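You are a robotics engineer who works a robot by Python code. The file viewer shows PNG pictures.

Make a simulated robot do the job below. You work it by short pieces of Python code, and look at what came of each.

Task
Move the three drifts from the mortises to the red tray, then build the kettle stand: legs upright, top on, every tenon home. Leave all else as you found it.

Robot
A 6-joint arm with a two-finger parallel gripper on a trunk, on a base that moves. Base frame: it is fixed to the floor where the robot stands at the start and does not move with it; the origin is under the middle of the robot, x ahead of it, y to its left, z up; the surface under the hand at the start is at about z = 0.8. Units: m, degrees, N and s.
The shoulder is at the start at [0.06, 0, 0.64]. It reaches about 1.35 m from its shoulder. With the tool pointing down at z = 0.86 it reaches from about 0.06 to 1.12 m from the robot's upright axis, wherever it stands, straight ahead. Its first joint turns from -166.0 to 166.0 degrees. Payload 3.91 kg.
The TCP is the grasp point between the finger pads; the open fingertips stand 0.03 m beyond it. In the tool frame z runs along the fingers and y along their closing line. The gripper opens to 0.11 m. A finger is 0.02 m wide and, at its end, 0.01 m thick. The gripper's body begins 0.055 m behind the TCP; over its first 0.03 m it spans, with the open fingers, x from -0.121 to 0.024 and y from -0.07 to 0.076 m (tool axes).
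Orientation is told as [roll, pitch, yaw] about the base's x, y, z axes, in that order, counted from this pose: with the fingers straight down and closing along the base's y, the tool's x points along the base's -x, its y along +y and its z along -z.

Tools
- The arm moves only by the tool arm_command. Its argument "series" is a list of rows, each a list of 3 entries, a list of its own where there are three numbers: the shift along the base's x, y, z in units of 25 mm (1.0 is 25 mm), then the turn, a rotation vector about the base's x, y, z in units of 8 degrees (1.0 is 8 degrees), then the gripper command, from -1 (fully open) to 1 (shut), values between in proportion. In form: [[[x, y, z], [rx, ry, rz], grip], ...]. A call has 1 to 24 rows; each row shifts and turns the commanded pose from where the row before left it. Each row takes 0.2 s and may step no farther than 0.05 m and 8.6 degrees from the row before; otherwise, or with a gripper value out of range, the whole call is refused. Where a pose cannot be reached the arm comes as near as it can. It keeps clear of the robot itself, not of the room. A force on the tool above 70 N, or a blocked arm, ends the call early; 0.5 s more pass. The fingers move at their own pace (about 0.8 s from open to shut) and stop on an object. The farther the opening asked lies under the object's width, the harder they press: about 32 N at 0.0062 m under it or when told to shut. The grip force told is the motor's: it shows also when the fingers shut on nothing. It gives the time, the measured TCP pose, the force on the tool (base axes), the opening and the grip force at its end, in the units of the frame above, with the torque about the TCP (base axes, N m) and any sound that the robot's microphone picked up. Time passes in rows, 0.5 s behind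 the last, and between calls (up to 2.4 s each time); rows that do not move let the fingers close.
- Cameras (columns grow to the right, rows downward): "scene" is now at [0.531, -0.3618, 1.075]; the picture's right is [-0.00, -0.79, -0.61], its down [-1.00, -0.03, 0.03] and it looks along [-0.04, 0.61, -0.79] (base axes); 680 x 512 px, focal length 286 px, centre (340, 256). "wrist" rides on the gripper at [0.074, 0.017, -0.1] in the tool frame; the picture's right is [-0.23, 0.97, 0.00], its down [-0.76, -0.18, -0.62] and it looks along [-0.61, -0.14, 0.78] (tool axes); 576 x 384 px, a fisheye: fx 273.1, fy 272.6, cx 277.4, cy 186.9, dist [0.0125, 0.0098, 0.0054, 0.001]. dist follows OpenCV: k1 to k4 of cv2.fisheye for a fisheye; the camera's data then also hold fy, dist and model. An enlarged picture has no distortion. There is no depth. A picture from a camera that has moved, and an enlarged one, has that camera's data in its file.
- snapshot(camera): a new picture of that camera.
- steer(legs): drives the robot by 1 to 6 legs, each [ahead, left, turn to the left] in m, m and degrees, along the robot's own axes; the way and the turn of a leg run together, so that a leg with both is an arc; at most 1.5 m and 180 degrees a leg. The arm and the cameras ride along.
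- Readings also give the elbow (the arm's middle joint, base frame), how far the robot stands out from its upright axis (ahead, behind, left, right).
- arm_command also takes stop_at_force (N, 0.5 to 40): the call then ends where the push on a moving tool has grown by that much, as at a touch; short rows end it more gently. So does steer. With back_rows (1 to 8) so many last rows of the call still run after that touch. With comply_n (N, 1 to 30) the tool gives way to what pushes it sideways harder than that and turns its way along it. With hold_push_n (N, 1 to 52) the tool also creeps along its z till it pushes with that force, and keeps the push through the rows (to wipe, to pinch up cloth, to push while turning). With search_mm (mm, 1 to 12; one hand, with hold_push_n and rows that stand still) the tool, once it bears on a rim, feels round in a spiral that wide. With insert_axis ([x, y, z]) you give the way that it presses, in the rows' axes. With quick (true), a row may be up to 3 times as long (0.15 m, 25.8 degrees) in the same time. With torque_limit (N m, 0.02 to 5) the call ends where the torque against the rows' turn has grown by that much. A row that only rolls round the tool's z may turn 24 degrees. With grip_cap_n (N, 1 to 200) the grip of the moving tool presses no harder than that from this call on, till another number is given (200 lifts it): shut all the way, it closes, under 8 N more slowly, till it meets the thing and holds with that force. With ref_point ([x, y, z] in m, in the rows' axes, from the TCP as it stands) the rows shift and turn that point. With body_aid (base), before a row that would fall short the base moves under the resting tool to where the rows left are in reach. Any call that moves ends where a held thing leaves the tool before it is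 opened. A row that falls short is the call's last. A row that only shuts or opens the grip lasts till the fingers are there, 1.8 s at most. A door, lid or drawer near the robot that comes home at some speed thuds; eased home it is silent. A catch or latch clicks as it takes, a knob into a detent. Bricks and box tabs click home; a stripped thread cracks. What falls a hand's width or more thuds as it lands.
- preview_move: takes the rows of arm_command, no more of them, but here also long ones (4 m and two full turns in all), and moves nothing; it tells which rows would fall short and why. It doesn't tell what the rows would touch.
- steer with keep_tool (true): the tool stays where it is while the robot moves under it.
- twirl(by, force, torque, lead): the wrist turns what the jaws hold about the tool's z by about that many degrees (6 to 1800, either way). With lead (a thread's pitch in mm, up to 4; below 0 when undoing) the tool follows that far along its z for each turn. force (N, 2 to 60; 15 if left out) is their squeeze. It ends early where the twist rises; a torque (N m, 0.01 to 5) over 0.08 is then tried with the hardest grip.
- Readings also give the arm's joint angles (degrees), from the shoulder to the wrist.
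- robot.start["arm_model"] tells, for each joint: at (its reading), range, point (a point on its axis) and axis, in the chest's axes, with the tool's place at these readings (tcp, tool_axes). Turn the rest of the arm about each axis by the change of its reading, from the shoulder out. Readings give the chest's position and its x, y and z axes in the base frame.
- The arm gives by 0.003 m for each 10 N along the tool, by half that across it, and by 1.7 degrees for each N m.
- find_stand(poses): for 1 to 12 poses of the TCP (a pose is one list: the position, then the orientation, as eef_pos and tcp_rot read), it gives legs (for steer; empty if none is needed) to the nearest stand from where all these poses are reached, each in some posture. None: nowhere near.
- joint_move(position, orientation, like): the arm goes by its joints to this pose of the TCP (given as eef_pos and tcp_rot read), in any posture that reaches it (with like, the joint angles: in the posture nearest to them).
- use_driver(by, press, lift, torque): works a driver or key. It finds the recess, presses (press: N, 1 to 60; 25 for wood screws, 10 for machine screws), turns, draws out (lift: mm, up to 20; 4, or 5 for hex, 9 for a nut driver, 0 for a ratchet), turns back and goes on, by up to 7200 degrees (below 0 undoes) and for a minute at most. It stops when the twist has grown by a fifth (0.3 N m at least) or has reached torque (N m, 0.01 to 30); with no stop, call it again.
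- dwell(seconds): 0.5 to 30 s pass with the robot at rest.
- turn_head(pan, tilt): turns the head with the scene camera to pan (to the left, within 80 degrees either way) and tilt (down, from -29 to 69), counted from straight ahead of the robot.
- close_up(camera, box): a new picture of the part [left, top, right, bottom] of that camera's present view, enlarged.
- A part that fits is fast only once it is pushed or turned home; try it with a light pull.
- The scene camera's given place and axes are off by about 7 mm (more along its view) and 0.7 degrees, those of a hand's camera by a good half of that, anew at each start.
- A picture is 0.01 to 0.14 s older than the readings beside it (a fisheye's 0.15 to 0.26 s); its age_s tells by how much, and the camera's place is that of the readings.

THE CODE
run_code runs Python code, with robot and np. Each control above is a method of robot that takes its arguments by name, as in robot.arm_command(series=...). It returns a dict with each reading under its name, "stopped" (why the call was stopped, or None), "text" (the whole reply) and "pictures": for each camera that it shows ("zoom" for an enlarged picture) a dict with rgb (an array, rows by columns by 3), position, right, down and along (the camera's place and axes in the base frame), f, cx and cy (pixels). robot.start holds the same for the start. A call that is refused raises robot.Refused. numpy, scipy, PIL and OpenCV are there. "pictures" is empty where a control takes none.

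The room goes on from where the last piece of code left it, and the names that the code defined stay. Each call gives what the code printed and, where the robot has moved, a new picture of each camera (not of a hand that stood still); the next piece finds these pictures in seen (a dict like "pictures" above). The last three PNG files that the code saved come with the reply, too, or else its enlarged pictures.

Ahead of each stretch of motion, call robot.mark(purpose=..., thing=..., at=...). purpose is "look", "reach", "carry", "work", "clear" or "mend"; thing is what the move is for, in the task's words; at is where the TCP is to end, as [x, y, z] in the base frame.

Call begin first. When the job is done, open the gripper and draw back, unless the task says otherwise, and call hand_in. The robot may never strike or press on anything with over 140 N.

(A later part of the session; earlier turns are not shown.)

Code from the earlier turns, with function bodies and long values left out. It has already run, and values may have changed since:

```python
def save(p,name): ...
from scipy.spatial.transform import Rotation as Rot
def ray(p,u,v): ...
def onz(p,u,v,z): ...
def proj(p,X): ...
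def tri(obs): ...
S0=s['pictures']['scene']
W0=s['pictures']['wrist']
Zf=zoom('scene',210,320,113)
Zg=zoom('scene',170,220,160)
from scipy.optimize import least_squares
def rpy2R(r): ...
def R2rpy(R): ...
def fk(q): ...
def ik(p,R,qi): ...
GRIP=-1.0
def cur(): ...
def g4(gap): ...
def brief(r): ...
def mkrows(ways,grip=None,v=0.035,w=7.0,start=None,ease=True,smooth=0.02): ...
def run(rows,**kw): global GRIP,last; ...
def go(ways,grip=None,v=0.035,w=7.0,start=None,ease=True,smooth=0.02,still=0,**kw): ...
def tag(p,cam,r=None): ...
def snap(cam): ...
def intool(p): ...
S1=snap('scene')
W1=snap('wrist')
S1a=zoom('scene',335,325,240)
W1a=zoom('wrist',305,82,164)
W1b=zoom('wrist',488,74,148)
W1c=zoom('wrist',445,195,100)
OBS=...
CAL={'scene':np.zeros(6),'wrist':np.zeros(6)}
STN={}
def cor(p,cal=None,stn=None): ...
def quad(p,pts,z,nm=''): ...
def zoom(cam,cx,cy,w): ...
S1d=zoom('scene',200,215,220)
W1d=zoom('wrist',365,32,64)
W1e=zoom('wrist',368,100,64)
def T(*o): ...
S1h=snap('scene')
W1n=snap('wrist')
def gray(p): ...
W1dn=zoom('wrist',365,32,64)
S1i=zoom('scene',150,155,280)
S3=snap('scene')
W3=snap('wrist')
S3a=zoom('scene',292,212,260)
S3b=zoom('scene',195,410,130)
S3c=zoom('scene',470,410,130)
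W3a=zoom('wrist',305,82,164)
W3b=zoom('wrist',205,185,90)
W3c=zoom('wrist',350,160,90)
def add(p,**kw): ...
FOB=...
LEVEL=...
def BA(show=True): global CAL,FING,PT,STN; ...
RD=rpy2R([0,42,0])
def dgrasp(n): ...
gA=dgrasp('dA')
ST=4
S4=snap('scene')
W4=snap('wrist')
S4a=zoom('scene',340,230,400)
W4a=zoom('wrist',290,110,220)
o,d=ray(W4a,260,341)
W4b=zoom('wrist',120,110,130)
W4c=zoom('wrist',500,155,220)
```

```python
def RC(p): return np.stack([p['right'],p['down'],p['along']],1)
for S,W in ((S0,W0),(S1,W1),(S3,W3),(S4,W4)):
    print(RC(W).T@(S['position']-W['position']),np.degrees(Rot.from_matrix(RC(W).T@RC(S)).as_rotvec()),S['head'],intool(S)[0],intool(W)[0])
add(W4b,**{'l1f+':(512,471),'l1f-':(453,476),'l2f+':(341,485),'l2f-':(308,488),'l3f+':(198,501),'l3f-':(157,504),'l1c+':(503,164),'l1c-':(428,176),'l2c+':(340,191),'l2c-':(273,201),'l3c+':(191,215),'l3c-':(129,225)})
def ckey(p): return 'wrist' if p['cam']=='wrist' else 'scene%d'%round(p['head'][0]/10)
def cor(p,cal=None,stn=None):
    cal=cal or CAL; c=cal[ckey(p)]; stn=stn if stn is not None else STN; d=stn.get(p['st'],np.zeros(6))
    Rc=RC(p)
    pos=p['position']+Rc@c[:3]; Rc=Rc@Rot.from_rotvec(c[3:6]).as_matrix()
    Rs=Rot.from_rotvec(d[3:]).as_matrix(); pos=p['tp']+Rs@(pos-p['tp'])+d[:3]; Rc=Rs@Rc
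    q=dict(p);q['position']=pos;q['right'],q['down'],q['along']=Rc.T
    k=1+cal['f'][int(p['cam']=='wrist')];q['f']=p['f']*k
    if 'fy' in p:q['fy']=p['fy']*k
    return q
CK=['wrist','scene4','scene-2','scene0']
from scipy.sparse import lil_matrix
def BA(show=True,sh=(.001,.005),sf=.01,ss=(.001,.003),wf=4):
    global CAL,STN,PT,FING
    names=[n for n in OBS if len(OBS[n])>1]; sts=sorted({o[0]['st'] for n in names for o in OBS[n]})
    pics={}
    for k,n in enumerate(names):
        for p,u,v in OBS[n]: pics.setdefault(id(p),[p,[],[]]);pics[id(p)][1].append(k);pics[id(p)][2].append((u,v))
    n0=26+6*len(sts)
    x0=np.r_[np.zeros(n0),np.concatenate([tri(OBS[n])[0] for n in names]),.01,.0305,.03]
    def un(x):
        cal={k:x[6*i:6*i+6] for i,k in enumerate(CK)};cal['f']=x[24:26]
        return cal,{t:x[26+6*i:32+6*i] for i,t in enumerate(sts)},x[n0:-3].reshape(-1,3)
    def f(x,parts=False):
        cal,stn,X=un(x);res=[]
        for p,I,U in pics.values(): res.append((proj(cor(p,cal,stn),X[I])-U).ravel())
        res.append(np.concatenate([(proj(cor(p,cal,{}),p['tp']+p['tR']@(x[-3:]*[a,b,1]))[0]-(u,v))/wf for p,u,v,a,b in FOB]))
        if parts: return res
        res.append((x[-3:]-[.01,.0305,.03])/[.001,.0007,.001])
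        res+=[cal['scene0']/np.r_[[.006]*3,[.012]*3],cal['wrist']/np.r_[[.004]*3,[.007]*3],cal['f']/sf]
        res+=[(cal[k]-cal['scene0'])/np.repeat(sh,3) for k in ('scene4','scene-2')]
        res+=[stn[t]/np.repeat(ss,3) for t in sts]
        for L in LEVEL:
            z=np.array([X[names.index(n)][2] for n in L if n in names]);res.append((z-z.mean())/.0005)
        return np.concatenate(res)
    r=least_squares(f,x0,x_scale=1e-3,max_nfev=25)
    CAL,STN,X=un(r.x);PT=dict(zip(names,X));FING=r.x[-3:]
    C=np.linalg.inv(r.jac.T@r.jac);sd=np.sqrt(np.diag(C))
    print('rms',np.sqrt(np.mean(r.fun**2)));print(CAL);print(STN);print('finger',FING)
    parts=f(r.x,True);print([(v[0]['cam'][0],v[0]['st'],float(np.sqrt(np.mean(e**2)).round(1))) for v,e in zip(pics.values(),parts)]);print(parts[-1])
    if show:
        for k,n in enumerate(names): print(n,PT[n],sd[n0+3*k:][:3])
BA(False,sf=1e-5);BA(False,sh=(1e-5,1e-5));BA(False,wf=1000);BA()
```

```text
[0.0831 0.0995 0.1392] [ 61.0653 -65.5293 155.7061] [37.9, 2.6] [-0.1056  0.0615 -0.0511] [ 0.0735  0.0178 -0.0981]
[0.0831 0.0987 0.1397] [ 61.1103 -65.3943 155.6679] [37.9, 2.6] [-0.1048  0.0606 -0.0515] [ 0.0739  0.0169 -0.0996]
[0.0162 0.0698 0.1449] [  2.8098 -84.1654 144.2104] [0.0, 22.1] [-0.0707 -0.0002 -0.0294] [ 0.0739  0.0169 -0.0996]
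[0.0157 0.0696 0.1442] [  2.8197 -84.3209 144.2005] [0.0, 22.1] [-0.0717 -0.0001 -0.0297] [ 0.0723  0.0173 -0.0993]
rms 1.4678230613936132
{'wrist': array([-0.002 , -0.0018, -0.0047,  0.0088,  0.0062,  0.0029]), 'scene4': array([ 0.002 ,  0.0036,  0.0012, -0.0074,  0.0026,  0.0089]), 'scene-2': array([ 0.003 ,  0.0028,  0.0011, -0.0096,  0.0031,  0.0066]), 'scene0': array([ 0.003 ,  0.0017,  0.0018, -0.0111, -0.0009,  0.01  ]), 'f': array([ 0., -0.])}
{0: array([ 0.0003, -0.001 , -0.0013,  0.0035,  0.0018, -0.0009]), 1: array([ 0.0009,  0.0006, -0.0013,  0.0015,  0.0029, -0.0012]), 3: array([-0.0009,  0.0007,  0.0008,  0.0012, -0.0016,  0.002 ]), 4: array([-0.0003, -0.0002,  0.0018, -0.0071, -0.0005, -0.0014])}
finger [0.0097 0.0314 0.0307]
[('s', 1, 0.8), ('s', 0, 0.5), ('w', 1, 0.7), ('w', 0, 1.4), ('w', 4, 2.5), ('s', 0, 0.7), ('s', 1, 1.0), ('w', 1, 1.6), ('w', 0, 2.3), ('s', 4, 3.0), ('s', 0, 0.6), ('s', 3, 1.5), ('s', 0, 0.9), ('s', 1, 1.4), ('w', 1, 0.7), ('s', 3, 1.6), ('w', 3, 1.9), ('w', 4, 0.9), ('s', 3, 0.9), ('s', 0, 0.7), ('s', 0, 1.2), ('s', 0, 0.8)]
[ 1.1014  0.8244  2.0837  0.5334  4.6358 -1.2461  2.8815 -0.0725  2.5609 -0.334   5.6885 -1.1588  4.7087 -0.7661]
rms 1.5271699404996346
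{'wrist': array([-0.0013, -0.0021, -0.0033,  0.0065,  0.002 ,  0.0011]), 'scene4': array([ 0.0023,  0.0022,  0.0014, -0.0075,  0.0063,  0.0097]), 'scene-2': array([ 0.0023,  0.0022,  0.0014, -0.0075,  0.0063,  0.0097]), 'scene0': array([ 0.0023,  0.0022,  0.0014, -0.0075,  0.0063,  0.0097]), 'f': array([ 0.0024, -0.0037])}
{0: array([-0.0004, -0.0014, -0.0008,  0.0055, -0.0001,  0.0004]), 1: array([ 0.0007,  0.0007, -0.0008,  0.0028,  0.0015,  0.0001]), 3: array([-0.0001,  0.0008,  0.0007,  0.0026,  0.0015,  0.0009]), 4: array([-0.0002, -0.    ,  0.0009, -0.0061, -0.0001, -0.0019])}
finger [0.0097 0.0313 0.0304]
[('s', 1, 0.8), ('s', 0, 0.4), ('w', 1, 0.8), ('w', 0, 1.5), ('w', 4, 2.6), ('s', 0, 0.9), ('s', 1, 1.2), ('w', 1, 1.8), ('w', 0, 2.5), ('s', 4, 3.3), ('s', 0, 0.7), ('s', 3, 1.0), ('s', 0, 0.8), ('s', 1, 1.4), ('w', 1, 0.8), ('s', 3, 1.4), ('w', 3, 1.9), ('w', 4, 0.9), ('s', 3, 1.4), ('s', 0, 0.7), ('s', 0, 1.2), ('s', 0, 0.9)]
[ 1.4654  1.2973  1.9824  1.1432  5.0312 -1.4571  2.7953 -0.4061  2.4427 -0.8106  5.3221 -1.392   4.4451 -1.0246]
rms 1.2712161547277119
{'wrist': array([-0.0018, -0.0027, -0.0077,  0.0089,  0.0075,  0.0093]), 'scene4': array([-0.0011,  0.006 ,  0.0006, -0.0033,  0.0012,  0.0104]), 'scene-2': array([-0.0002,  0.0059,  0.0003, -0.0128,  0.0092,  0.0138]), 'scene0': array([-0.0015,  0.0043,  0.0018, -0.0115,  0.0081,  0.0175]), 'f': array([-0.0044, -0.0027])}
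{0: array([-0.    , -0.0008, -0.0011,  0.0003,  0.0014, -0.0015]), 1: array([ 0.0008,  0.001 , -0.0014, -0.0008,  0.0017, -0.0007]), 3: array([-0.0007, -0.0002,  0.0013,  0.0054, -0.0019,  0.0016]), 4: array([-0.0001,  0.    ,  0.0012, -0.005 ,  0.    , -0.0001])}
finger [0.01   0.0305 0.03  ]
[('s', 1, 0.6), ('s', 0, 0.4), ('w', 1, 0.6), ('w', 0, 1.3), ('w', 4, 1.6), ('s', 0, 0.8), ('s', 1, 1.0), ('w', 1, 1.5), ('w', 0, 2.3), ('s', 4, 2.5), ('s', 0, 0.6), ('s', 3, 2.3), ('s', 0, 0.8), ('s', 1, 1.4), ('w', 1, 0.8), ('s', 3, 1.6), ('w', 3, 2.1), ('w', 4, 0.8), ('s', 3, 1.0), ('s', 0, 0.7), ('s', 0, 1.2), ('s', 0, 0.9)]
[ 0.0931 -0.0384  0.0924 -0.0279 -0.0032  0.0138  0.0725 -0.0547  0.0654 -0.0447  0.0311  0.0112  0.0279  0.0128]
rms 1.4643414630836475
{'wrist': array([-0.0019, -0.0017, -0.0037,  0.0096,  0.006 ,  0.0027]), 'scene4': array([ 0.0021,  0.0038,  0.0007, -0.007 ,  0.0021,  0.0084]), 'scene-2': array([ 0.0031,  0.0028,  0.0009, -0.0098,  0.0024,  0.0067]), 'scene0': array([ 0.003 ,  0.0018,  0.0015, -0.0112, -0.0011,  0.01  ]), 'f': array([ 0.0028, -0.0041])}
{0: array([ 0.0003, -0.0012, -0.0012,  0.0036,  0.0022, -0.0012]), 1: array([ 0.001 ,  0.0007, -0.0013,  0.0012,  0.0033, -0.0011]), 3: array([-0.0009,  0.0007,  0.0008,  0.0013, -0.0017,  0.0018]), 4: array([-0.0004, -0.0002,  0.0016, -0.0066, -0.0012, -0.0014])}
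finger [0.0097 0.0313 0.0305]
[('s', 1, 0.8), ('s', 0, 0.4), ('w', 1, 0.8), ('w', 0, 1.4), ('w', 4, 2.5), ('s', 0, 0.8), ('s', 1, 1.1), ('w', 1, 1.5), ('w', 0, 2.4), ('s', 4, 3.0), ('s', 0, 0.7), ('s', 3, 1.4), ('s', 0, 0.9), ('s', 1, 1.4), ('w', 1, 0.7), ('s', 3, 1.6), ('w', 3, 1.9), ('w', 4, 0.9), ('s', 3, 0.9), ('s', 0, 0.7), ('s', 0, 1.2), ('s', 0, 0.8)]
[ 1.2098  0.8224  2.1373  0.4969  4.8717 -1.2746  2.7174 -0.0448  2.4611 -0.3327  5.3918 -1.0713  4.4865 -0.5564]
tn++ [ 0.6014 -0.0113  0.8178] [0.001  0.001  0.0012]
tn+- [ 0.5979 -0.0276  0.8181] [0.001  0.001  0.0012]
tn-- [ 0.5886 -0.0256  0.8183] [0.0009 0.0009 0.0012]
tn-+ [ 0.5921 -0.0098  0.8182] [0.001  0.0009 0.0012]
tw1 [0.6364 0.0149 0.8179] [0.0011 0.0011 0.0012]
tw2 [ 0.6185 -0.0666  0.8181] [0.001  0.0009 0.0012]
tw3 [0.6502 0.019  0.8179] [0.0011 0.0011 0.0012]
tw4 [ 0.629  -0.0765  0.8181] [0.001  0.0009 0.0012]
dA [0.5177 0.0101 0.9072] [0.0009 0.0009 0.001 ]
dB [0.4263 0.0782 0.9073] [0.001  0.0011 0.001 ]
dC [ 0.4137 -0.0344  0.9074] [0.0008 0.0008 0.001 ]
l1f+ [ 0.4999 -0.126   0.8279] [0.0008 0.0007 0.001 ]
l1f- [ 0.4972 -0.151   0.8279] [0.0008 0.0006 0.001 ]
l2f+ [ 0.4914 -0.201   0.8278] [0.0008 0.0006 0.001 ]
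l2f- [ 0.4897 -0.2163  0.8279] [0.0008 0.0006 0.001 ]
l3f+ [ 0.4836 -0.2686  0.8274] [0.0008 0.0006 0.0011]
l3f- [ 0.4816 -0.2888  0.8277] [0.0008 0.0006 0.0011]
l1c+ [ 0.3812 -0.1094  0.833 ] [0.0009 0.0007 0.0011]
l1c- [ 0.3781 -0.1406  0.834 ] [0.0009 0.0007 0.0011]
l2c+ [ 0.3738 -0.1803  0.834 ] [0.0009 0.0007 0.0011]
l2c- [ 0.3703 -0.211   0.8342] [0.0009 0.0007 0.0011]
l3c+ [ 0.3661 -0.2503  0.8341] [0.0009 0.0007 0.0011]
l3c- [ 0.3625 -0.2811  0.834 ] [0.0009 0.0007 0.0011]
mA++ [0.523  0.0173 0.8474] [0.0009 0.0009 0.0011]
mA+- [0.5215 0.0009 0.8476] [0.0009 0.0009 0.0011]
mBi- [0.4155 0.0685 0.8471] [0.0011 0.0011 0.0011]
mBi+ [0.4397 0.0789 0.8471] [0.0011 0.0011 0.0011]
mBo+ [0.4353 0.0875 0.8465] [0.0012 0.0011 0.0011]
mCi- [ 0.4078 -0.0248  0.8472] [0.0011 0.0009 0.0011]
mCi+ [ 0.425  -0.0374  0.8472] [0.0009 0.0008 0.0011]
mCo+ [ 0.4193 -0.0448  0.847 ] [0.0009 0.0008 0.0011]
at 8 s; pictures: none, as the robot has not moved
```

```python
def ortho(M):
    U,_,V=np.linalg.svd(M);return U@V
def nominal(ps): return np.mean([intool(p)[0] for p in ps],0),ortho(sum(p['tR'].T@RC(p) for p in ps))
NOM={'wrist':nominal([W0,W1,W4]),'scene4':nominal([S0,S1]),'scene-2':nominal([S1h]),'scene0':nominal([S3,S4])}
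NOM['wrist']=(np.array([.0736,.0172,-.0996]),NOM['wrist'][1])
POSE={}
def setpose(S,W):
    Rs=[W['tR']]+[RC(p)@NOM[ckey(p)][1].T for p in (S,W)];R=ortho(sum(Rs))
    P=[W['tp']]+[p['position']-R@NOM[ckey(p)][0] for p in (S,W)]
    POSE[W['st']]=(np.mean(P,0),R);return POSE[W['st']]
for S,W in ((S0,W0),(S1,W1),(S3,W3),(S4,W4)): p,R=setpose(S,W);print(p,R2rpy(R))
def tpose(st,stn=None):
    d=(stn if stn is not None else STN).get(st,np.zeros(6));p,R=POSE[st];return p+d[:3],Rot.from_rotvec(d[3:]).as_matrix()@R
def cor(p,cal=None,stn=None,tool=False):
    cal=cal or CAL; c=cal[ckey(p)]; t,Rc=NOM[ckey(p)]
    t=t+Rc@c[:3];Rc=Rc@Rot.from_rotvec(c[3:6]).as_matrix()
    if not tool:
        P,R=tpose(p['st'],stn);t=P+R@t;Rc=R@Rc
    q=dict(p);q['position']=t;q['right'],q['down'],q['along']=Rc.T
    k=1+cal['f'][int(p['cam']=='wrist')];q['f']=p['f']*k
    if 'fy' in p:q['fy']=p['fy']*k
    return q
def BA(show=True,sh=(.001,.005),sf=.003,ss=(.001,.003),wf=2):
    global CAL,STN,PT,FING
    names=[n for n in OBS if len(OBS[n])>1]; sts=sorted({o[0]['st'] for n in names for o in OBS[n]})
    pics={}
    for k,n in enumerate(names):
        for p,u,v in OBS[n]: pics.setdefault(id(p),[p,[],[]]);pics[id(p)][1].append(k);pics[id(p)][2].append((u,v))
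    n0=26+6*len(sts)
    x0=np.r_[np.zeros(n0),np.concatenate([tri(OBS[n])[0] for n in names]),.01,.0305,.03]
    def un(x):
        cal={k:x[6*i:6*i+6] for i,k in enumerate(CK)};cal['f']=x[24:26]
        return cal,{t:x[26+6*i:32+6*i] for i,t in enumerate(sts)},x[n0:-3].reshape(-1,3)
    def f(x,parts=False):
        cal,stn,X=un(x);res=[]
        for p,I,U in pics.values(): res.append((proj(cor(p,cal,stn),X[I])-U).ravel())
        res.append(np.concatenate([(proj(cor(p,cal,tool=True),x[-3:]*[a,b,1])[0]-(u,v))/wf for p,u,v,a,b in FOB]))
        if parts: return res
        res.append((x[-3:]-[.01,.0305,.03])/[.001,.0007,.001])
        res+=[cal['scene0']/np.r_[[.006]*3,[.012]*3],cal['wrist']/np.r_[[.004]*3,[.007]*3],cal['f']/sf]
        res+=[(cal[k]-cal['scene0'])/np.repeat(sh,3) for k in ('scene4','scene-2')]
        res+=[stn[t]/np.repeat(ss,3) for t in sts]
        for L in LEVEL:
            z=np.array([X[names.index(n)][2] for n in L if n in names]);res.append((z-z.mean())/.0005)
        return np.concatenate(res)
    r=least_squares(f,x0,x_scale=1e-3,max_nfev=25)
    CAL,STN,X=un(r.x);PT=dict(zip(names,X));FING=r.x[-3:]
    C=np.linalg.inv(r.jac.T@r.jac);sd=np.sqrt(np.diag(C))
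    print('rms',np.sqrt(np.mean(r.fun**2)));print(CAL);print(STN);print('finger',FING)
    parts=f(r.x,True);print([(v[0]['cam'][0],v[0]['st'],float(np.sqrt(np.mean(e**2)).round(1))) for v,e in zip(pics.values(),parts)]);print(parts[-1].round(1))
    print('outl',[(v[0]['cam'][0],v[0]['st'],names[k],ee.round(1).tolist()) for v,e in zip(pics.values(),parts) for k,ee in zip(v[1],e.reshape(-1,2)) if np.abs(ee).max()>2.8])
    if show:
        for k,n in enumerate(names):
            if show is True or n[0] in show: print(n,PT[n],sd[n0+3*k:][:3])
BA(False,ss=(.01,.03));BA('dm')
```

```text
[ 0.4256 -0.4228  1.0232] [-0.0781 -0.1092 -0.1094]
[ 0.4854 -0.2382  1.025 ] [-0.0212 15.1149  0.0006]
[ 0.4853 -0.238   1.0249] [-0.0209 15.1175  0.0013]
[0.5703 0.0079 0.951 ] [ 0.0126 41.8969  0.2049]
rms 1.4351027083400172
{'wrist': array([-0.0006, -0.0029, -0.0026,  0.0046,  0.0033, -0.0038]), 'scene4': array([ 0.0018,  0.0061,  0.0014, -0.0041,  0.0085,  0.0026]), 'scene-2': array([ 0.003 ,  0.0037,  0.0009, -0.0037,  0.0021,  0.005 ]), 'scene0': array([ 0.0032,  0.0033,  0.0016, -0.0063, -0.0006,  0.0073]), 'f': array([ 0.0036, -0.0028])}
{0: array([ 0.0023,  0.0006, -0.0019,  0.0147,  0.0122, -0.001 ]), 1: array([ 0.0014,  0.    , -0.0016,  0.0113,  0.0122, -0.0023]), 3: array([-0.0018,  0.0014,  0.0006,  0.0044,  0.0008,  0.0015]), 4: array([-0.002 , -0.0021,  0.0029, -0.0015,  0.0022, -0.0045])}
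finger [0.0096 0.031  0.0298]
[('s', 1, 0.7), ('s', 0, 0.5), ('w', 1, 0.7), ('w', 0, 1.4), ('w', 4, 2.8), ('s', 0, 1.0), ('s', 1, 0.9), ('w', 1, 1.3), ('w', 0, 1.9), ('s', 4, 3.2), ('s', 0, 0.5), ('s', 3, 1.2), ('s', 0, 0.9), ('s', 1, 1.3), ('w', 1, 0.5), ('s', 3, 1.6), ('w', 3, 1.8), ('w', 4, 1.0), ('s', 3, 0.9), ('s', 0, 0.7), ('s', 0, 1.2), ('s', 0, 0.6)]
[ 0.6  0.3  1.8  0.3  3.8  0.   1.9  0.1  1.6  0.   3.9 -1.6  2.4 -0.6]
outl [('w', 4, 'dA', [-7.2, 0.7]), ('w', 4, 'dC', [-3.5, -0.2]), ('w', 4, 'mA++', [-5.5, 0.9]), ('w', 4, 'mA+-', [-5.9, 1.4]), ('w', 4, 'mBi+', [-3.9, -0.5]), ('w', 4, 'mCi-', [-3.6, 0.9]), ('w', 4, 'mCo+', [-3.0, 2.2]), ('w', 0, 'l3c-', [3.1, -1.8]), ('s', 4, 'dA', [-5.4, -2.7]), ('s', 4, 'dB', [-3.4, -0.2]), ('s', 4, 'dC', [-4.4, -1.9]), ('s', 4, 'mA++', [-4.4, -0.2]), ('s', 4, 'mA+-', [-4.7, -0.5]), ('s', 4, 'mBi-', [-5.4, 0.7]), ('s', 4, 'mBi+', [-5.4, -0.6]), ('s', 4, 'mBo+', [-3.1, 0.9]), ('s', 4, 'mCi-', [-4.2, -0.3]), ('s', 4, 'mCi+', [-2.8, -1.7]), ('s', 4, 'mCo+', [-4.5, -1.0]), ('s', 1, 'l1c+', [-1.0, 3.6]), ('s', 3, 'l3f+', [3.2, -0.3]), ('s', 3, 'l1c-', [3.1, -1.5]), ('w', 3, 'l1c+', [3.9, 0.8]), ('w', 3, 'l3c+', [3.2, 0.0])]
rms 1.4648156320734933
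{'wrist': array([-0.0008, -0.0025, -0.0031,  0.0092,  0.0036,  0.0001]), 'scene4': array([ 0.0025,  0.004 ,  0.0016, -0.007 ,  0.0031,  0.0077]), 'scene-2': array([ 0.0033,  0.0032,  0.0013, -0.0061, -0.0009,  0.0057]), 'scene0': array([ 0.0037,  0.0025,  0.0019, -0.0084, -0.0047,  0.0086]), 'f': array([ 0.0034, -0.003 ])}
{0: array([ 0.0004, -0.0008, -0.0007,  0.0051,  0.0032, -0.0007]), 1: array([ 0.0007,  0.0003, -0.001 ,  0.0029,  0.0034, -0.001 ]), 3: array([-0.0011,  0.001 ,  0.0003,  0.    , -0.0011,  0.0027]), 4: array([-0.0001, -0.0004,  0.0014, -0.0052, -0.0023, -0.0022])}
finger [0.0097 0.0312 0.0306]
[('s', 1, 0.8), ('s', 0, 0.5), ('w', 1, 0.8), ('w', 0, 1.4), ('w', 4, 2.8), ('s', 0, 0.9), ('s', 1, 1.0), ('w', 1, 1.3), ('w', 0, 1.9), ('s', 4, 3.3), ('s', 0, 0.5), ('s', 3, 1.3), ('s', 0, 0.9), ('s', 1, 1.3), ('w', 1, 0.6), ('s', 3, 1.6), ('w', 3, 1.8), ('w', 4, 1.0), ('s', 3, 0.9), ('s', 0, 0.7), ('s', 0, 1.2), ('s', 0, 0.7)]
[ 0.3  0.4  2.1 -0.2  3.5 -0.9  1.9  0.4  1.9  0.2  4.3 -1.1  2.9 -0.1]
outl [('w', 0, 'tn++', [2.9, 0.9]), ('w', 4, 'dA', [-7.1, 0.2]), ('w', 4, 'dC', [-3.3, -0.6]), ('w', 4, 'mA++', [-5.5, 0.9]), ('w', 4, 'mA+-', [-5.8, 1.4]), ('w', 4, 'mBi+', [-4.0, -0.3]), ('w', 4, 'mBo+', [-2.8, -0.1]), ('w', 4, 'mCi-', [-3.6, 0.9]), ('w', 4, 'mCo+', [-2.9, 2.3]), ('w', 0, 'l3c-', [3.0, -2.0]), ('s', 4, 'dA', [-5.6, -2.6]), ('s', 4, 'dB', [-3.4, -0.3]), ('s', 4, 'dC', [-4.6, -1.8]), ('s', 4, 'mA++', [-4.4, -0.4]), ('s', 4, 'mA+-', [-4.8, -0.7]), ('s', 4, 'mBi-', [-5.3, 0.6]), ('s', 4, 'mBi+', [-5.3, -0.7]), ('s', 4, 'mBo+', [-3.1, 1.1]), ('s', 4, 'mCi-', [-4.2, -0.3]), ('s', 4, 'mCi+', [-2.9, -1.7]), ('s', 4, 'mCo+', [-4.5, -1.0]), ('s', 1, 'l1c+', [-1.1, 3.9]), ('s', 3, 'l3f+', [3.1, -0.1]), ('s', 3, 'l1c-', [3.2, -1.7]), ('w', 3, 'l2f+', [2.8, -0.6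]), ('w', 3, 'l1c+', [3.5, 0.9]), ('w', 3, 'l3c+', [3.1, -0.1])]
dA [0.517  0.01   0.9066] [0.0008 0.0009 0.001 ]
dB [0.4254 0.0784 0.9066] [0.0009 0.0011 0.001 ]
dC [ 0.4131 -0.0344  0.9067] [0.0008 0.0008 0.001 ]
mA++ [0.5222 0.0174 0.8467] [0.0009 0.0009 0.0011]
mA+- [0.5208 0.0009 0.8469] [0.0009 0.0009 0.0011]
mBi- [0.4147 0.0687 0.8463] [0.001  0.0011 0.0011]
mBi+ [0.4389 0.0791 0.8463] [0.001  0.0011 0.0011]
mBo+ [0.4345 0.0878 0.8458] [0.0011 0.0011 0.0011]
mCi- [ 0.407  -0.0248  0.8463] [0.0011 0.0009 0.0011]
mCi+ [ 0.4244 -0.0373  0.8464] [0.0009 0.0008 0.0011]
mCo+ [ 0.4187 -0.0446  0.8463] [0.0009 0.0008 0.0011]
at 8 s; pictures: none, as the robot has not moved
```

```python
for p in (W1,W1a,W1b,W1c,W1d,W1e): p['st']=101
for p in (W4,W4a,W4b,W4c): p['st']=104
POSE[101]=(POSE[1][0]+[-.0002,-.0007,0],POSE[1][1]);POSE[104]=(POSE[4][0]+[0,-.003,.0015],POSE[4][1])
print(W4['age_s'],S4['age_s'],W4b['age_s'])
BA()
print([onz(cor(W4c),u,v,.845) for u,v in [(277,347),(454,307),(515,524),(319,546)]])
print(T((S1d,333,33),(Zg,365,14),(W4c,319,546)),T((S1d,191,97),(Zg,233,68),(W4c,515,524)),T((S1d,305,460),(Zg,248,469),(W4c,454,307)),T((S1d,455,488),(Zg,380,490),(W1b,472,421),(W4c,277,347)))
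print('floor',T((S1d,239,99),(Zg,287,80),(W4c,469,516)))
```

```text
0.247 0.014 0.247
rms 0.6822857198090383
{'wrist': array([-0.0002, -0.0029, -0.0033,  0.0055,  0.0043,  0.002 ]), 'scene4': array([ 0.0038,  0.0031,  0.0016, -0.005 ,  0.0009,  0.0055]), 'scene-2': array([ 0.0031,  0.0038,  0.0012, -0.0007,  0.0006,  0.0067]), 'scene0': array([ 0.0033,  0.0034,  0.0015, -0.0024, -0.    ,  0.0067]), 'f': array([0.0011, 0.0008])}
{0: array([-0.    , -0.0002, -0.0001,  0.0016,  0.0013, -0.0002]), 1: array([ 0.0001,  0.0002, -0.0001,  0.0011,  0.0016,  0.0001]), 3: array([-0.0008,  0.0002,  0.    , -0.0012, -0.0011,  0.0023]), 4: array([ 0.0001,  0.0005, -0.0002,  0.0015,  0.0025, -0.0017]), 101: array([ 0.0007, -0.0001, -0.0006, -0.0003,  0.0009,  0.0003]), 104: array([-0.0001, -0.0006,  0.001 , -0.0033, -0.0038, -0.0007])}
finger [0.0096 0.0311 0.03  ]
[('s', 1, 0.5), ('s', 0, 0.4), ('w', 101, 0.5), ('w', 0, 1.3), ('w', 104, 0.6), ('s', 0, 0.2), ('s', 1, 0.5), ('w', 101, 0.8), ('w', 0, 0.8), ('s', 4, 0.6), ('s', 0, 0.3), ('s', 3, 0.8), ('s', 0, 0.7), ('s', 1, 1.3), ('w', 101, 0.6), ('s', 3, 0.8), ('w', 3, 0.5), ('w', 104, 0.8), ('s', 3, 0.9), ('s', 0, 0.7), ('s', 0, 1.1), ('s', 0, 0.4)]
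[-0.4  0.   0.4 -0.1 -0.2 -0.3 -0.1  0.1 -0.1 -0.1  0.5 -0.  -0.6  0.5]
outl [('s', 1, 'l1c+', [-0.7, 3.7])]
tn++ [ 0.6014 -0.0131  0.8185] [0.0009 0.0008 0.0011]
tn+- [ 0.598  -0.0293  0.8187] [0.0008 0.0008 0.0011]
tn-- [ 0.5887 -0.0274  0.8189] [0.0008 0.0007 0.001 ]
tn-+ [ 0.5922 -0.0116  0.8188] [0.0008 0.0007 0.001 ]
tw1 [0.6362 0.0131 0.8186] [0.001  0.0009 0.0011]
tw2 [ 0.6186 -0.068   0.8188] [0.0008 0.0007 0.0011]
tw3 [0.6501 0.0172 0.8186] [0.001  0.0009 0.0011]
tw4 [ 0.6291 -0.0777  0.8188] [0.0009 0.0007 0.0011]
dA [0.5175 0.0096 0.9062] [0.0007 0.0007 0.0009]
dB [0.4262 0.0767 0.9063] [0.0009 0.0009 0.0009]
dC [ 0.4138 -0.0357  0.9062] [0.0007 0.0006 0.0009]
l1f+ [ 0.5006 -0.1274  0.828 ] [0.0007 0.0005 0.0009]
l1f- [ 0.4979 -0.1523  0.828 ] [0.0007 0.0005 0.0009]
l2f+ [ 0.4923 -0.202   0.8277] [0.0007 0.0005 0.0009]
l2f- [ 0.4906 -0.2172  0.8278] [0.0007 0.0005 0.0009]
l3f+ [ 0.4848 -0.2694  0.8275] [0.0007 0.0006 0.001 ]
l3f- [ 0.4827 -0.2895  0.8278] [0.0007 0.0006 0.001 ]
l1c+ [ 0.3825 -0.111   0.8325] [0.0008 0.0006 0.001 ]
l1c- [ 0.3794 -0.1421  0.8335] [0.0008 0.0006 0.001 ]
l2c+ [ 0.3752 -0.1816  0.8334] [0.0008 0.0006 0.001 ]
l2c- [ 0.3717 -0.2121  0.8335] [0.0008 0.0006 0.001 ]
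l3c+ [ 0.3675 -0.2512  0.8335] [0.0008 0.0006 0.001 ]
l3c- [ 0.364  -0.2819  0.8333] [0.0008 0.0007 0.001 ]
mA++ [0.5228 0.0174 0.846 ] [0.0008 0.0007 0.001 ]
mA+- [0.5213 0.0009 0.846 ] [0.0008 0.0007 0.001 ]
mBi- [0.4158 0.0672 0.8459] [0.0009 0.0009 0.001 ]
mBi+ [0.44   0.0778 0.846 ] [0.0009 0.0009 0.001 ]
mBo+ [0.4357 0.0866 0.8455] [0.0011 0.0009 0.001 ]
mCi- [ 0.4077 -0.0258  0.8456] [0.001  0.0008 0.001 ]
mCi+ [ 0.4252 -0.0383  0.8458] [0.0008 0.0007 0.001 ]
mCo+ [ 0.4196 -0.0456  0.8457] [0.0008 0.0007 0.001 ]
[array([0.4716, 0.18  , 0.845 ]), array([0.4732, 0.327 , 0.845 ]), array([0.668 , 0.3235, 0.845 ]), array([0.6673, 0.1755, 0.845 ])]
(array([0.6676, 0.1759, 0.8442]), 0.37) (array([0.668 , 0.3255, 0.8431]), 0.82) (array([0.4709, 0.3325, 0.8412]), 0.77) (array([0.4704, 0.1818, 0.8422]), 0.95)
floor (array([0.6647, 0.321 , 0.8218]), 0.44)
at 8 s; pictures: none, as the robot has not moved
```

```python
ZB=0.8128; ZR=0.846
def look():
    global ST,S,W
    ST+=1;S=snap('scene');W=snap('wrist');p,R=setpose(S,W);print('st',ST,'pose',p,R2rpy(R));return S,W
def here(): return POSE[ST]
def grip(g,still=1,**kw): return run([[[0,0,0],[0,0,0],g]]*(1+still),**kw)
gA=dgrasp('dA')
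robot.mark(purpose='reach',thing='first drift',at=gA.tolist())
rows=mkrows([(gA,RD)],v=0.02,start=here())+[[[0,0,0],[0,0,0],GRIP],[[0,0,0],[0,0,0],1]]
r=run(rows);look()
```

```text
t 10.3 pos [0.5277, 0.0094, 0.9093] rot [0.0, 42.0, -0.5] F [0.6, -2.6, 0.8] T [-0.13, -0.03, 0.03] gap 0.0117 gf 31.6 q [-0.9, 3.1, 0.0, 109.4, 0.9, 109.5, 1.2] stop None
  | mean force: [0.0, -0.57, -0.04]
  | joints allow a turn about the tool's z of: [140.0, -140.0]
st 5 pose [0.5272 0.0097 0.9089] [-0.0644 42.0864 -0.4796]
at 10 s; pictures: scene, wrist
```

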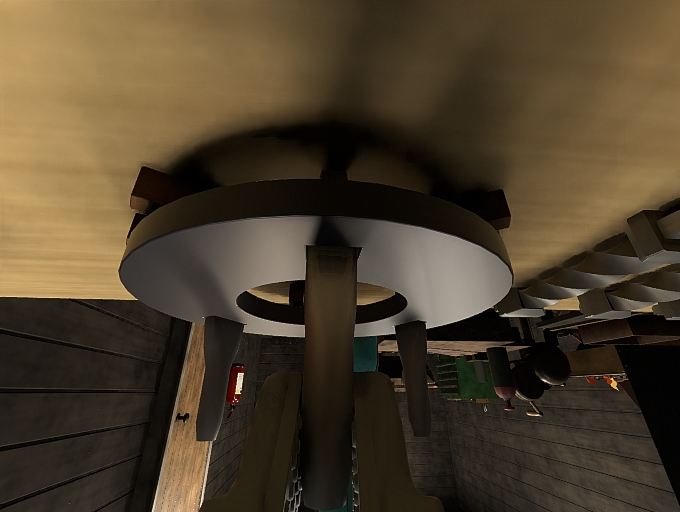

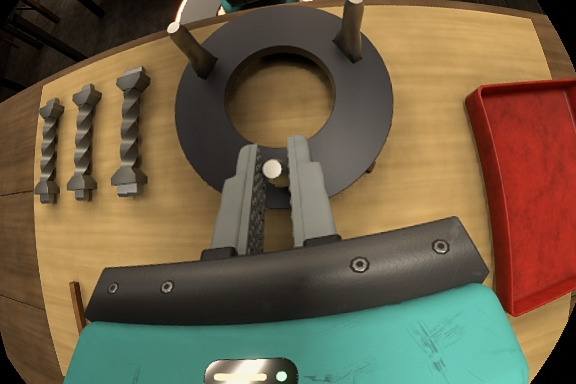

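```python
S5,W5=S,W
robot.mark(purpose='carry',thing='first drift',at=[0.55,0.285,0.855])
p,R=here()
r=go([(p+[0,0,0.045],R)],v=0.015,start=(p,R),stop_at_force=20,still=1);look()
```

```text
t 12.7 pos [0.5262, 0.0102, 0.9533] rot [0.2, 42.1, -0.2] F [0.3, 0.7, -1.2] T [0.02, 0.02, -0.01] gap 0.0116 gf 32.2 q [-0.9, 1.8, 0.0, 106.0, 1.0, 114.1, 1.3] stop None
  | joints allow a turn about the tool's z of: [130.0, -130.0]
st 6 pose [0.5263 0.011  0.9524] [ 0.1457 42.0937 -0.254 ]
at 13 s; pictures: scene, wrist
```

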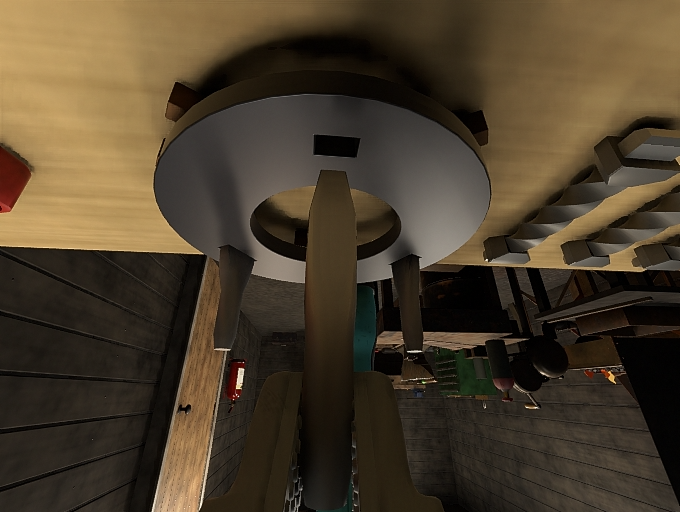

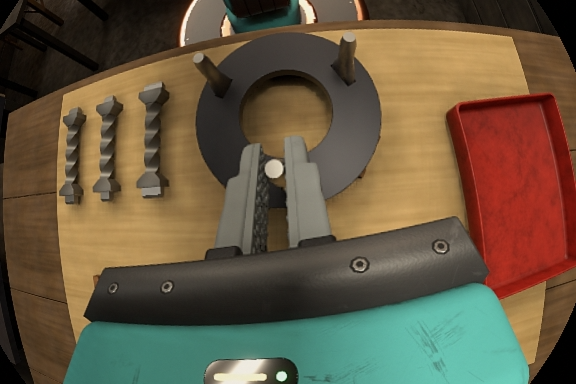

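```python
S6,W6=S,W
S6a=zoom('scene',335,160,113)
def online(p,u,v,P,D):
    o,d=ray(p,u,v);t=np.linalg.lstsq(np.stack([D,-d],1),o-P,rcond=None)[0];return P+D*t[0],t[0]
p5,R5=POSE[5]
top_t=R5.T@(PT['dA']-p5);ax_t=R5.T@[0,0,-1.]
tip_t,L=online(cor(S6,tool=True),332,174,top_t,ax_t);print(top_t,tip_t,L)
print(proj(cor(W6,tool=True),top_t))
for pit in (-30,-35,-40,-45):
    R=rpy2R([0,pit,0]);print(pit,'tip',R@tip_t,'top',R@top_t,'finger',R@[.01,0,.03],'cam',R@[.074,.017,-.1])
```

```text
[ 0.0054 -0.0001  0.0085] [-0.0559 -0.      0.0763] 0.09132474583119465
[[273.7426 169.219 ]]
-30 tip [ 0.0865 -0.     -0.0381] top [-0.0004 -0.0001 -0.01  ] finger [ 0.0063  0.     -0.031 ] cam [-0.1141  0.017   0.0496]
-35 tip [ 0.0895 -0.     -0.0304] top [ 0.0005 -0.0001 -0.01  ] finger [ 0.009   0.     -0.0303] cam [-0.118   0.017   0.0395]
-40 tip [ 0.0918 -0.     -0.0225] top [ 0.0014 -0.0001 -0.01  ] finger [ 0.0116  0.     -0.0294] cam [-0.121  0.017  0.029]
-45 tip [ 0.0934 -0.     -0.0144] top [ 0.0022 -0.0001 -0.0098] finger [ 0.0141  0.     -0.0283] cam [-0.123   0.017   0.0184]
at 13 s; pictures: 059_zoom.png
```

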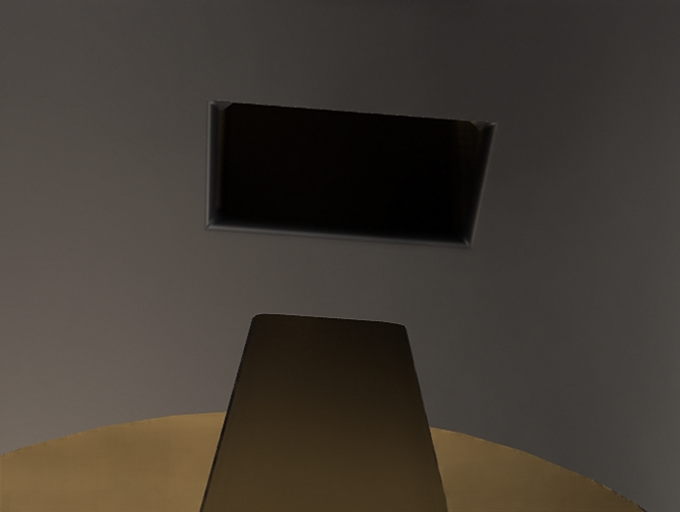

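```python
RT=rpy2R([0,-34,0])
robot.mark(purpose='carry',thing='first drift',at=[0.525,0.283,0.851])
r=go([([0.525,0.22,0.95],[0,-18,0]),([0.525,0.283,0.905],RT),([0.525,0.283,0.860],RT)],start=here(),smooth=0.03)
r=run([[[0,0,-0.16],[0,0,0],1]]*4,stop_at_force=3);look()
```

```text
t 17.1 pos [0.5272, 0.2815, 0.8617] rot [-0.5, -34.0, 0.1] F [-0.6, 0.3, -1.2] T [0.0, 0.01, 0.01] gap 0.0114 gf 31.5 q [-38.8, -10.4, 0.0, 126.4, -32.7, 41.3, 59.5] stop None
  | joints allow a turn about the tool's z of: [110.0, -230.0]
t 18.6 pos [0.527, 0.2832, 0.8513] rot [-0.5, -34.3, 0.1] F [-0.8, 0.1, -0.8] T [0.02, 0.05, 0.01] gap 0.0114 gf 32.2 q [-39.1, -10.1, 0.0, 127.4, -34.2, 40.2, 61.3] stop stopped in row 4: the force on the tool changed by as much as was asked; the commanded pose now lies on the row's line, as far along as the tool got
  | joints allow a turn about the tool's z of: [110.0, -230.0]
  | stopped in row 4: the force on the tool changed by as much as was asked; the commanded pose now lies on the row's line, as far along as the tool got
st 7 pose [0.5261 0.2826 0.8513] [ -0.5204 -34.3634   0.0762]
at 19 s; pictures: scene, wrist
```

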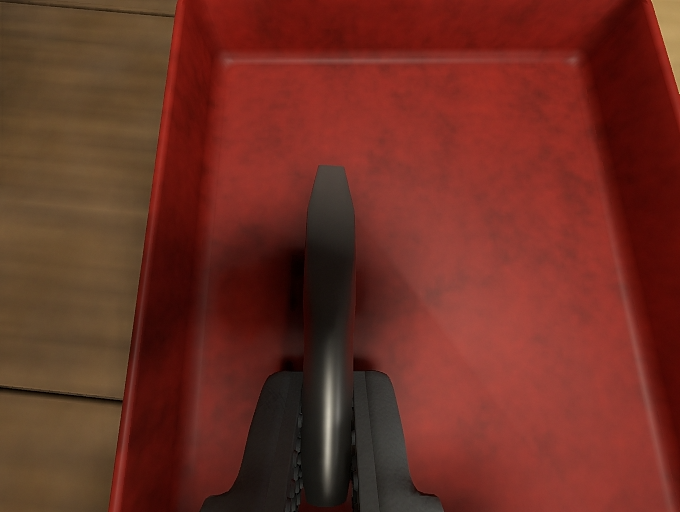

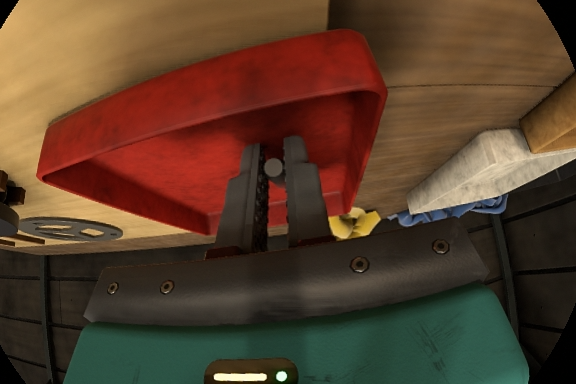

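```python
robot.mark(purpose='clear',thing='first drift',at=[0.525,0.28,0.91])
grip(g4(0.04),still=0)
gB=dgrasp('dB')
robot.mark(purpose='reach',thing='second drift',at=gB.tolist())
r=go([([0.52,0.28,0.92],[0,-28,0]),([0.485,0.10,0.962],[0,38,0]),(gB-0.045*RD[:,2],RD),(gB,RD)],start=here(),still=1);look()
p,R=here();print(R.T@(PT['dB']-p))
```

```text
t 19.2 pos [0.5263, 0.2829, 0.851] rot [0.0, -34.3, -0.2] F [-0.4, -0.8, 0.7] T [0.0, 0.02, 0.03] gap 0.0403 gf 0.1 q [-39.0, -10.2, 0.0, 127.3, -33.8, 40.0, 61.1] stop None
  | mean force: [0.22, 0.41, -0.34]
  | joints allow a turn about the tool's z of: [110.0, -230.0]
t 23.1 pos [0.4402, 0.0743, 0.9059] rot [0.1, 42.4, 0.1] F [-0.2, -0.1, -0.6] T [0.02, -0.02, -0.02] gap 0.0403 gf 0.1 q [-8.2, -4.3, 0.0, 117.8, 5.9, 108.3, 7.9] stop None
  | joints allow a turn about the tool's z of: [140.0, -150.0]
st 8 pose [0.4407 0.0753 0.9053] [ 0.0667 42.3202  0.0006]
[0.0113 0.0014 0.009 ]
at 23 s; pictures: scene, wrist
```

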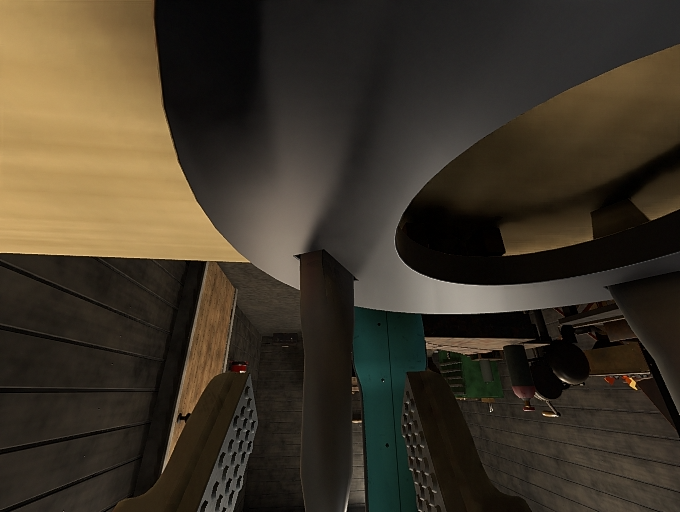

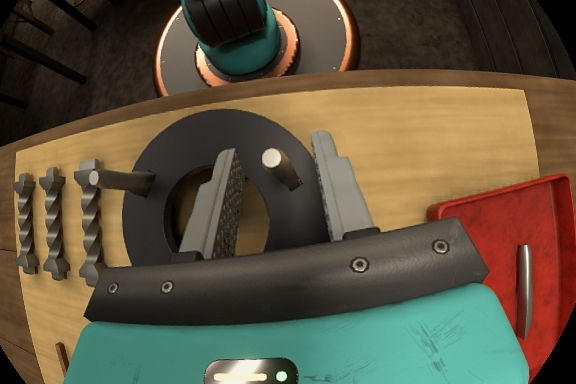

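```python
S8,W8=S,W
robot.mark(purpose='reach',thing='second drift',at=gB.tolist())
grip(1,still=0)
robot.mark(purpose='carry',thing='second drift',at=[0.525,0.25,0.858])
p,R=here()
r=go([(p+[0,0,0.045],R)],v=0.015,start=(p,R),stop_at_force=20,still=1);look()
```

```text
t 24.1 pos [0.4401, 0.0745, 0.9062] rot [0.1, 42.4, 0.0] F [0.9, -0.4, 0.0] T [-0.03, 0.0, 0.0] gap 0.0118 gf 32.4 q [-8.3, -4.3, 0.0, 117.8, 5.9, 108.4, 8.0] stop None
  | mean force: [0.07, -0.13, -0.16]
  | joints allow a turn about the tool's z of: [140.0, -150.0]
t 26.7 pos [0.4386, 0.0751, 0.9517] rot [0.1, 42.4, 0.1] F [-0.2, -0.1, -0.9] T [-0.02, -0.05, 0.05] gap 0.0118 gf 32.1 q [-8.4, -5.8, 0.0, 114.2, 6.2, 113.4, 8.6] stop None
  | joints allow a turn about the tool's z of: [130.0, -140.0]
st 9 pose [0.4388 0.076  0.9524] [ 0.0786 42.3339  0.0462]
at 27 s; pictures: scene, wrist
```

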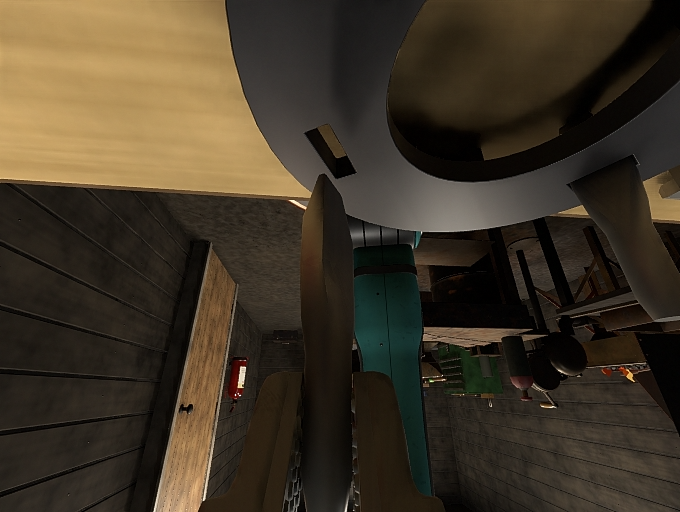

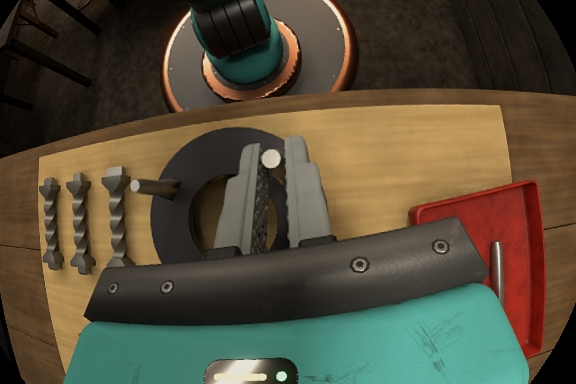

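```python
S9,W9=S,W
S9a=zoom('scene',335,160,113)
RT=rpy2R([0,-40,0])
robot.mark(purpose='carry',thing='second drift',at=[0.525,0.249,0.854])
r=go([([0.50,0.19,0.955],[0,-12,0]),([0.525,0.249,0.905],RT),([0.525,0.249,0.863],RT)],start=here(),smooth=0.03)
r=run([[[0,0,-0.16],[0,0,0],1]]*4,stop_at_force=3);look()
```

```text
t 30.4 pos [0.5237, 0.2494, 0.8633] rot [0.6, -39.9, -0.3] F [0.1, 0.2, -0.8] T [0.0, 0.03, 0.0] gap 0.0118 gf 31.9 q [-36.9, -13.8, 0.0, 130.7, -40.6, 36.0, 64.8] stop None
  | joints allow a turn about the tool's z of: [100.0, -230.0]
t 31.7 pos [0.5245, 0.2502, 0.8549] rot [0.5, -39.9, -0.3] F [0.6, 0.2, -0.8] T [0.0, 0.08, -0.03] gap 0.0118 gf 31.9 q [-36.8, -13.4, 0.0, 131.2, -41.3, 35.4, 65.7] stop stopped in row 4: the force on the tool changed by as much as was asked; the commanded pose now lies on the row's line, as far along as the tool got
  | joints allow a turn about the tool's z of: [100.0, -230.0]
  | stopped in row 4: the force on the tool changed by as much as was asked; the commanded pose now lies on the row's line, as far along as the tool got
st 10 pose [0.5239 0.2499 0.8546] [  0.5354 -39.9659  -0.4052]
at 32 s; pictures: scene, wrist, 075_zoom.png
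```

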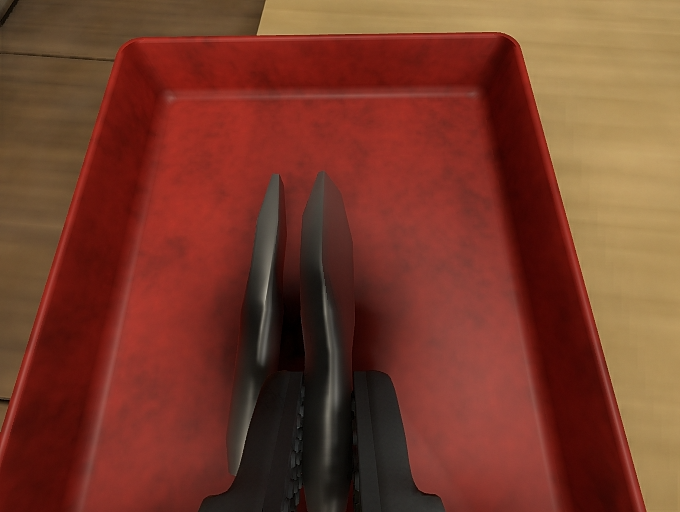

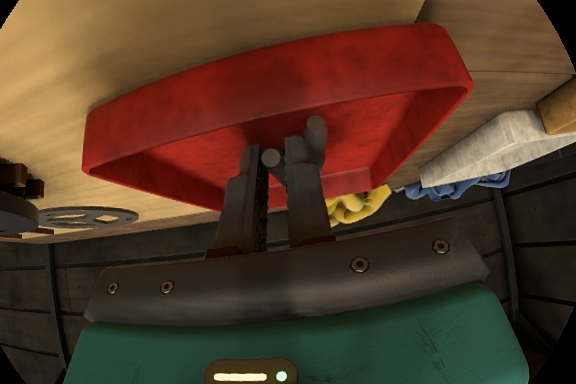

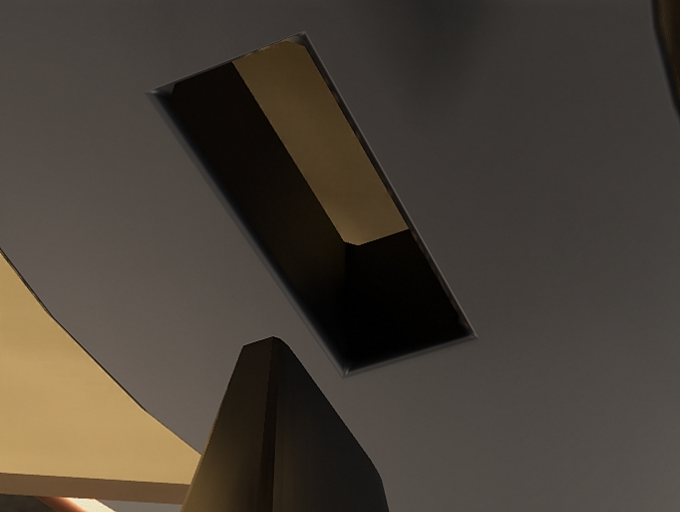

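```python
robot.mark(purpose='clear',thing='second drift',at=[0.52,0.25,0.92])
grip(g4(0.027),still=0)
gC=dgrasp('dC')
robot.mark(purpose='reach',thing='third drift',at=gC.tolist())
rows=mkrows([([0.515,0.25,0.92],[0,-34,0]),([0.47,-0.015,0.958],[0,38,0]),(gC-0.045*RD[:,2],RD),(gC,RD)],start=here(),grip=g4(0.04))
for q in rows[:2]: q[2]=g4(0.027)
r=run(rows+[[[0,0,0],[0,0,0],g4(0.04)]]);look()
p,R=here();print(R.T@(PT['dC']-p))
```

```text
t 32.3 pos [0.5241, 0.2496, 0.8539] rot [0.5, -39.8, -0.4] F [0.0, 0.8, -0.2] T [-0.01, 0.0, 0.0] gap 0.0272 gf 0.1 q [-36.8, -13.3, 0.0, 131.1, -41.2, 35.4, 65.6] stop None
  | mean force: [-0.1, 0.38, -0.26]
  | joints allow a turn about the tool's z of: [100.0, -230.0]
t 37.0 pos [0.4245, -0.0372, 0.9065] rot [0.1, 41.8, 0.1] F [0.7, -0.1, -0.5] T [-0.02, 0.0, -0.04] gap 0.0397 gf 0.0 q [4.3, -6.5, 0.0, 119.6, -3.0, 108.3, -4.3] stop None
  | joints allow a turn about the tool's z of: [150.0, -140.0]
st 11 pose [ 0.425  -0.0372  0.9065] [ 0.0794 41.73    0.1441]
[0.0082 0.0015 0.0076]
at 37 s; pictures: scene, wrist
```

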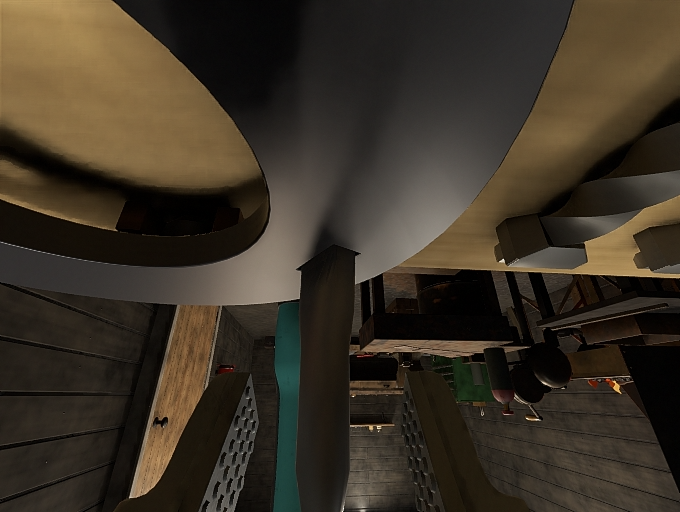

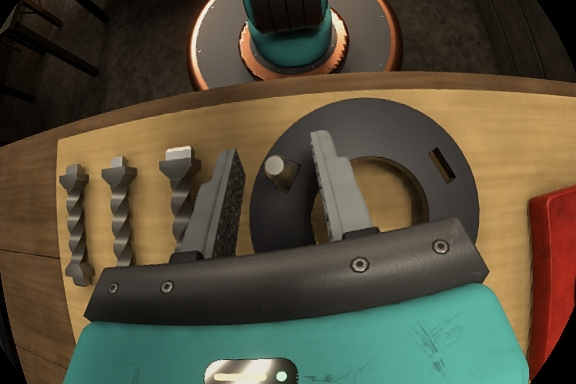

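```python
S11,W11=S,W
robot.mark(purpose='reach',thing='third drift',at=gC.tolist())
grip(1,still=0)
robot.mark(purpose='carry',thing='third drift',at=[0.525,0.215,0.854])
p,R=here()
r=go([(p+[0,0.001,0.045],R)],v=0.015,start=(p,R),stop_at_force=20,still=1);look()
S12,W12=S,W
S12a=zoom('scene',335,160,113);W12a=zoom('wrist',135,200,150);W12b=zoom('wrist',350,170,220)
```

```text
t 37.6 pos [0.4243, -0.0367, 0.9066] rot [0.2, 41.9, 0.2] F [-0.2, -0.8, 0.6] T [0.0, -0.03, -0.01] gap 0.0115 gf 32.2 q [4.2, -6.5, 0.0, 119.7, -3.0, 108.4, -4.3] stop None
  | mean force: [0.07, 0.12, -0.34]
  | joints allow a turn about the tool's z of: [150.0, -140.0]
t 40.1 pos [0.4249, -0.0361, 0.9509] rot [0.1, 41.8, 0.1] F [-0.2, -0.3, -1.3] T [0.01, 0.01, 0.01] gap 0.0115 gf 31.9 q [4.1, -7.7, 0.0, 116.0, -3.0, 113.1, -4.4] stop None
  | joints allow a turn about the tool's z of: [140.0, -130.0]
st 12 pose [ 0.4252 -0.0357  0.9504] [ 0.1002 41.7128  0.1765]
at 40 s; pictures: scene, wrist, 090_zoom.png, 091_zoom.png, 092_zoom.png
```

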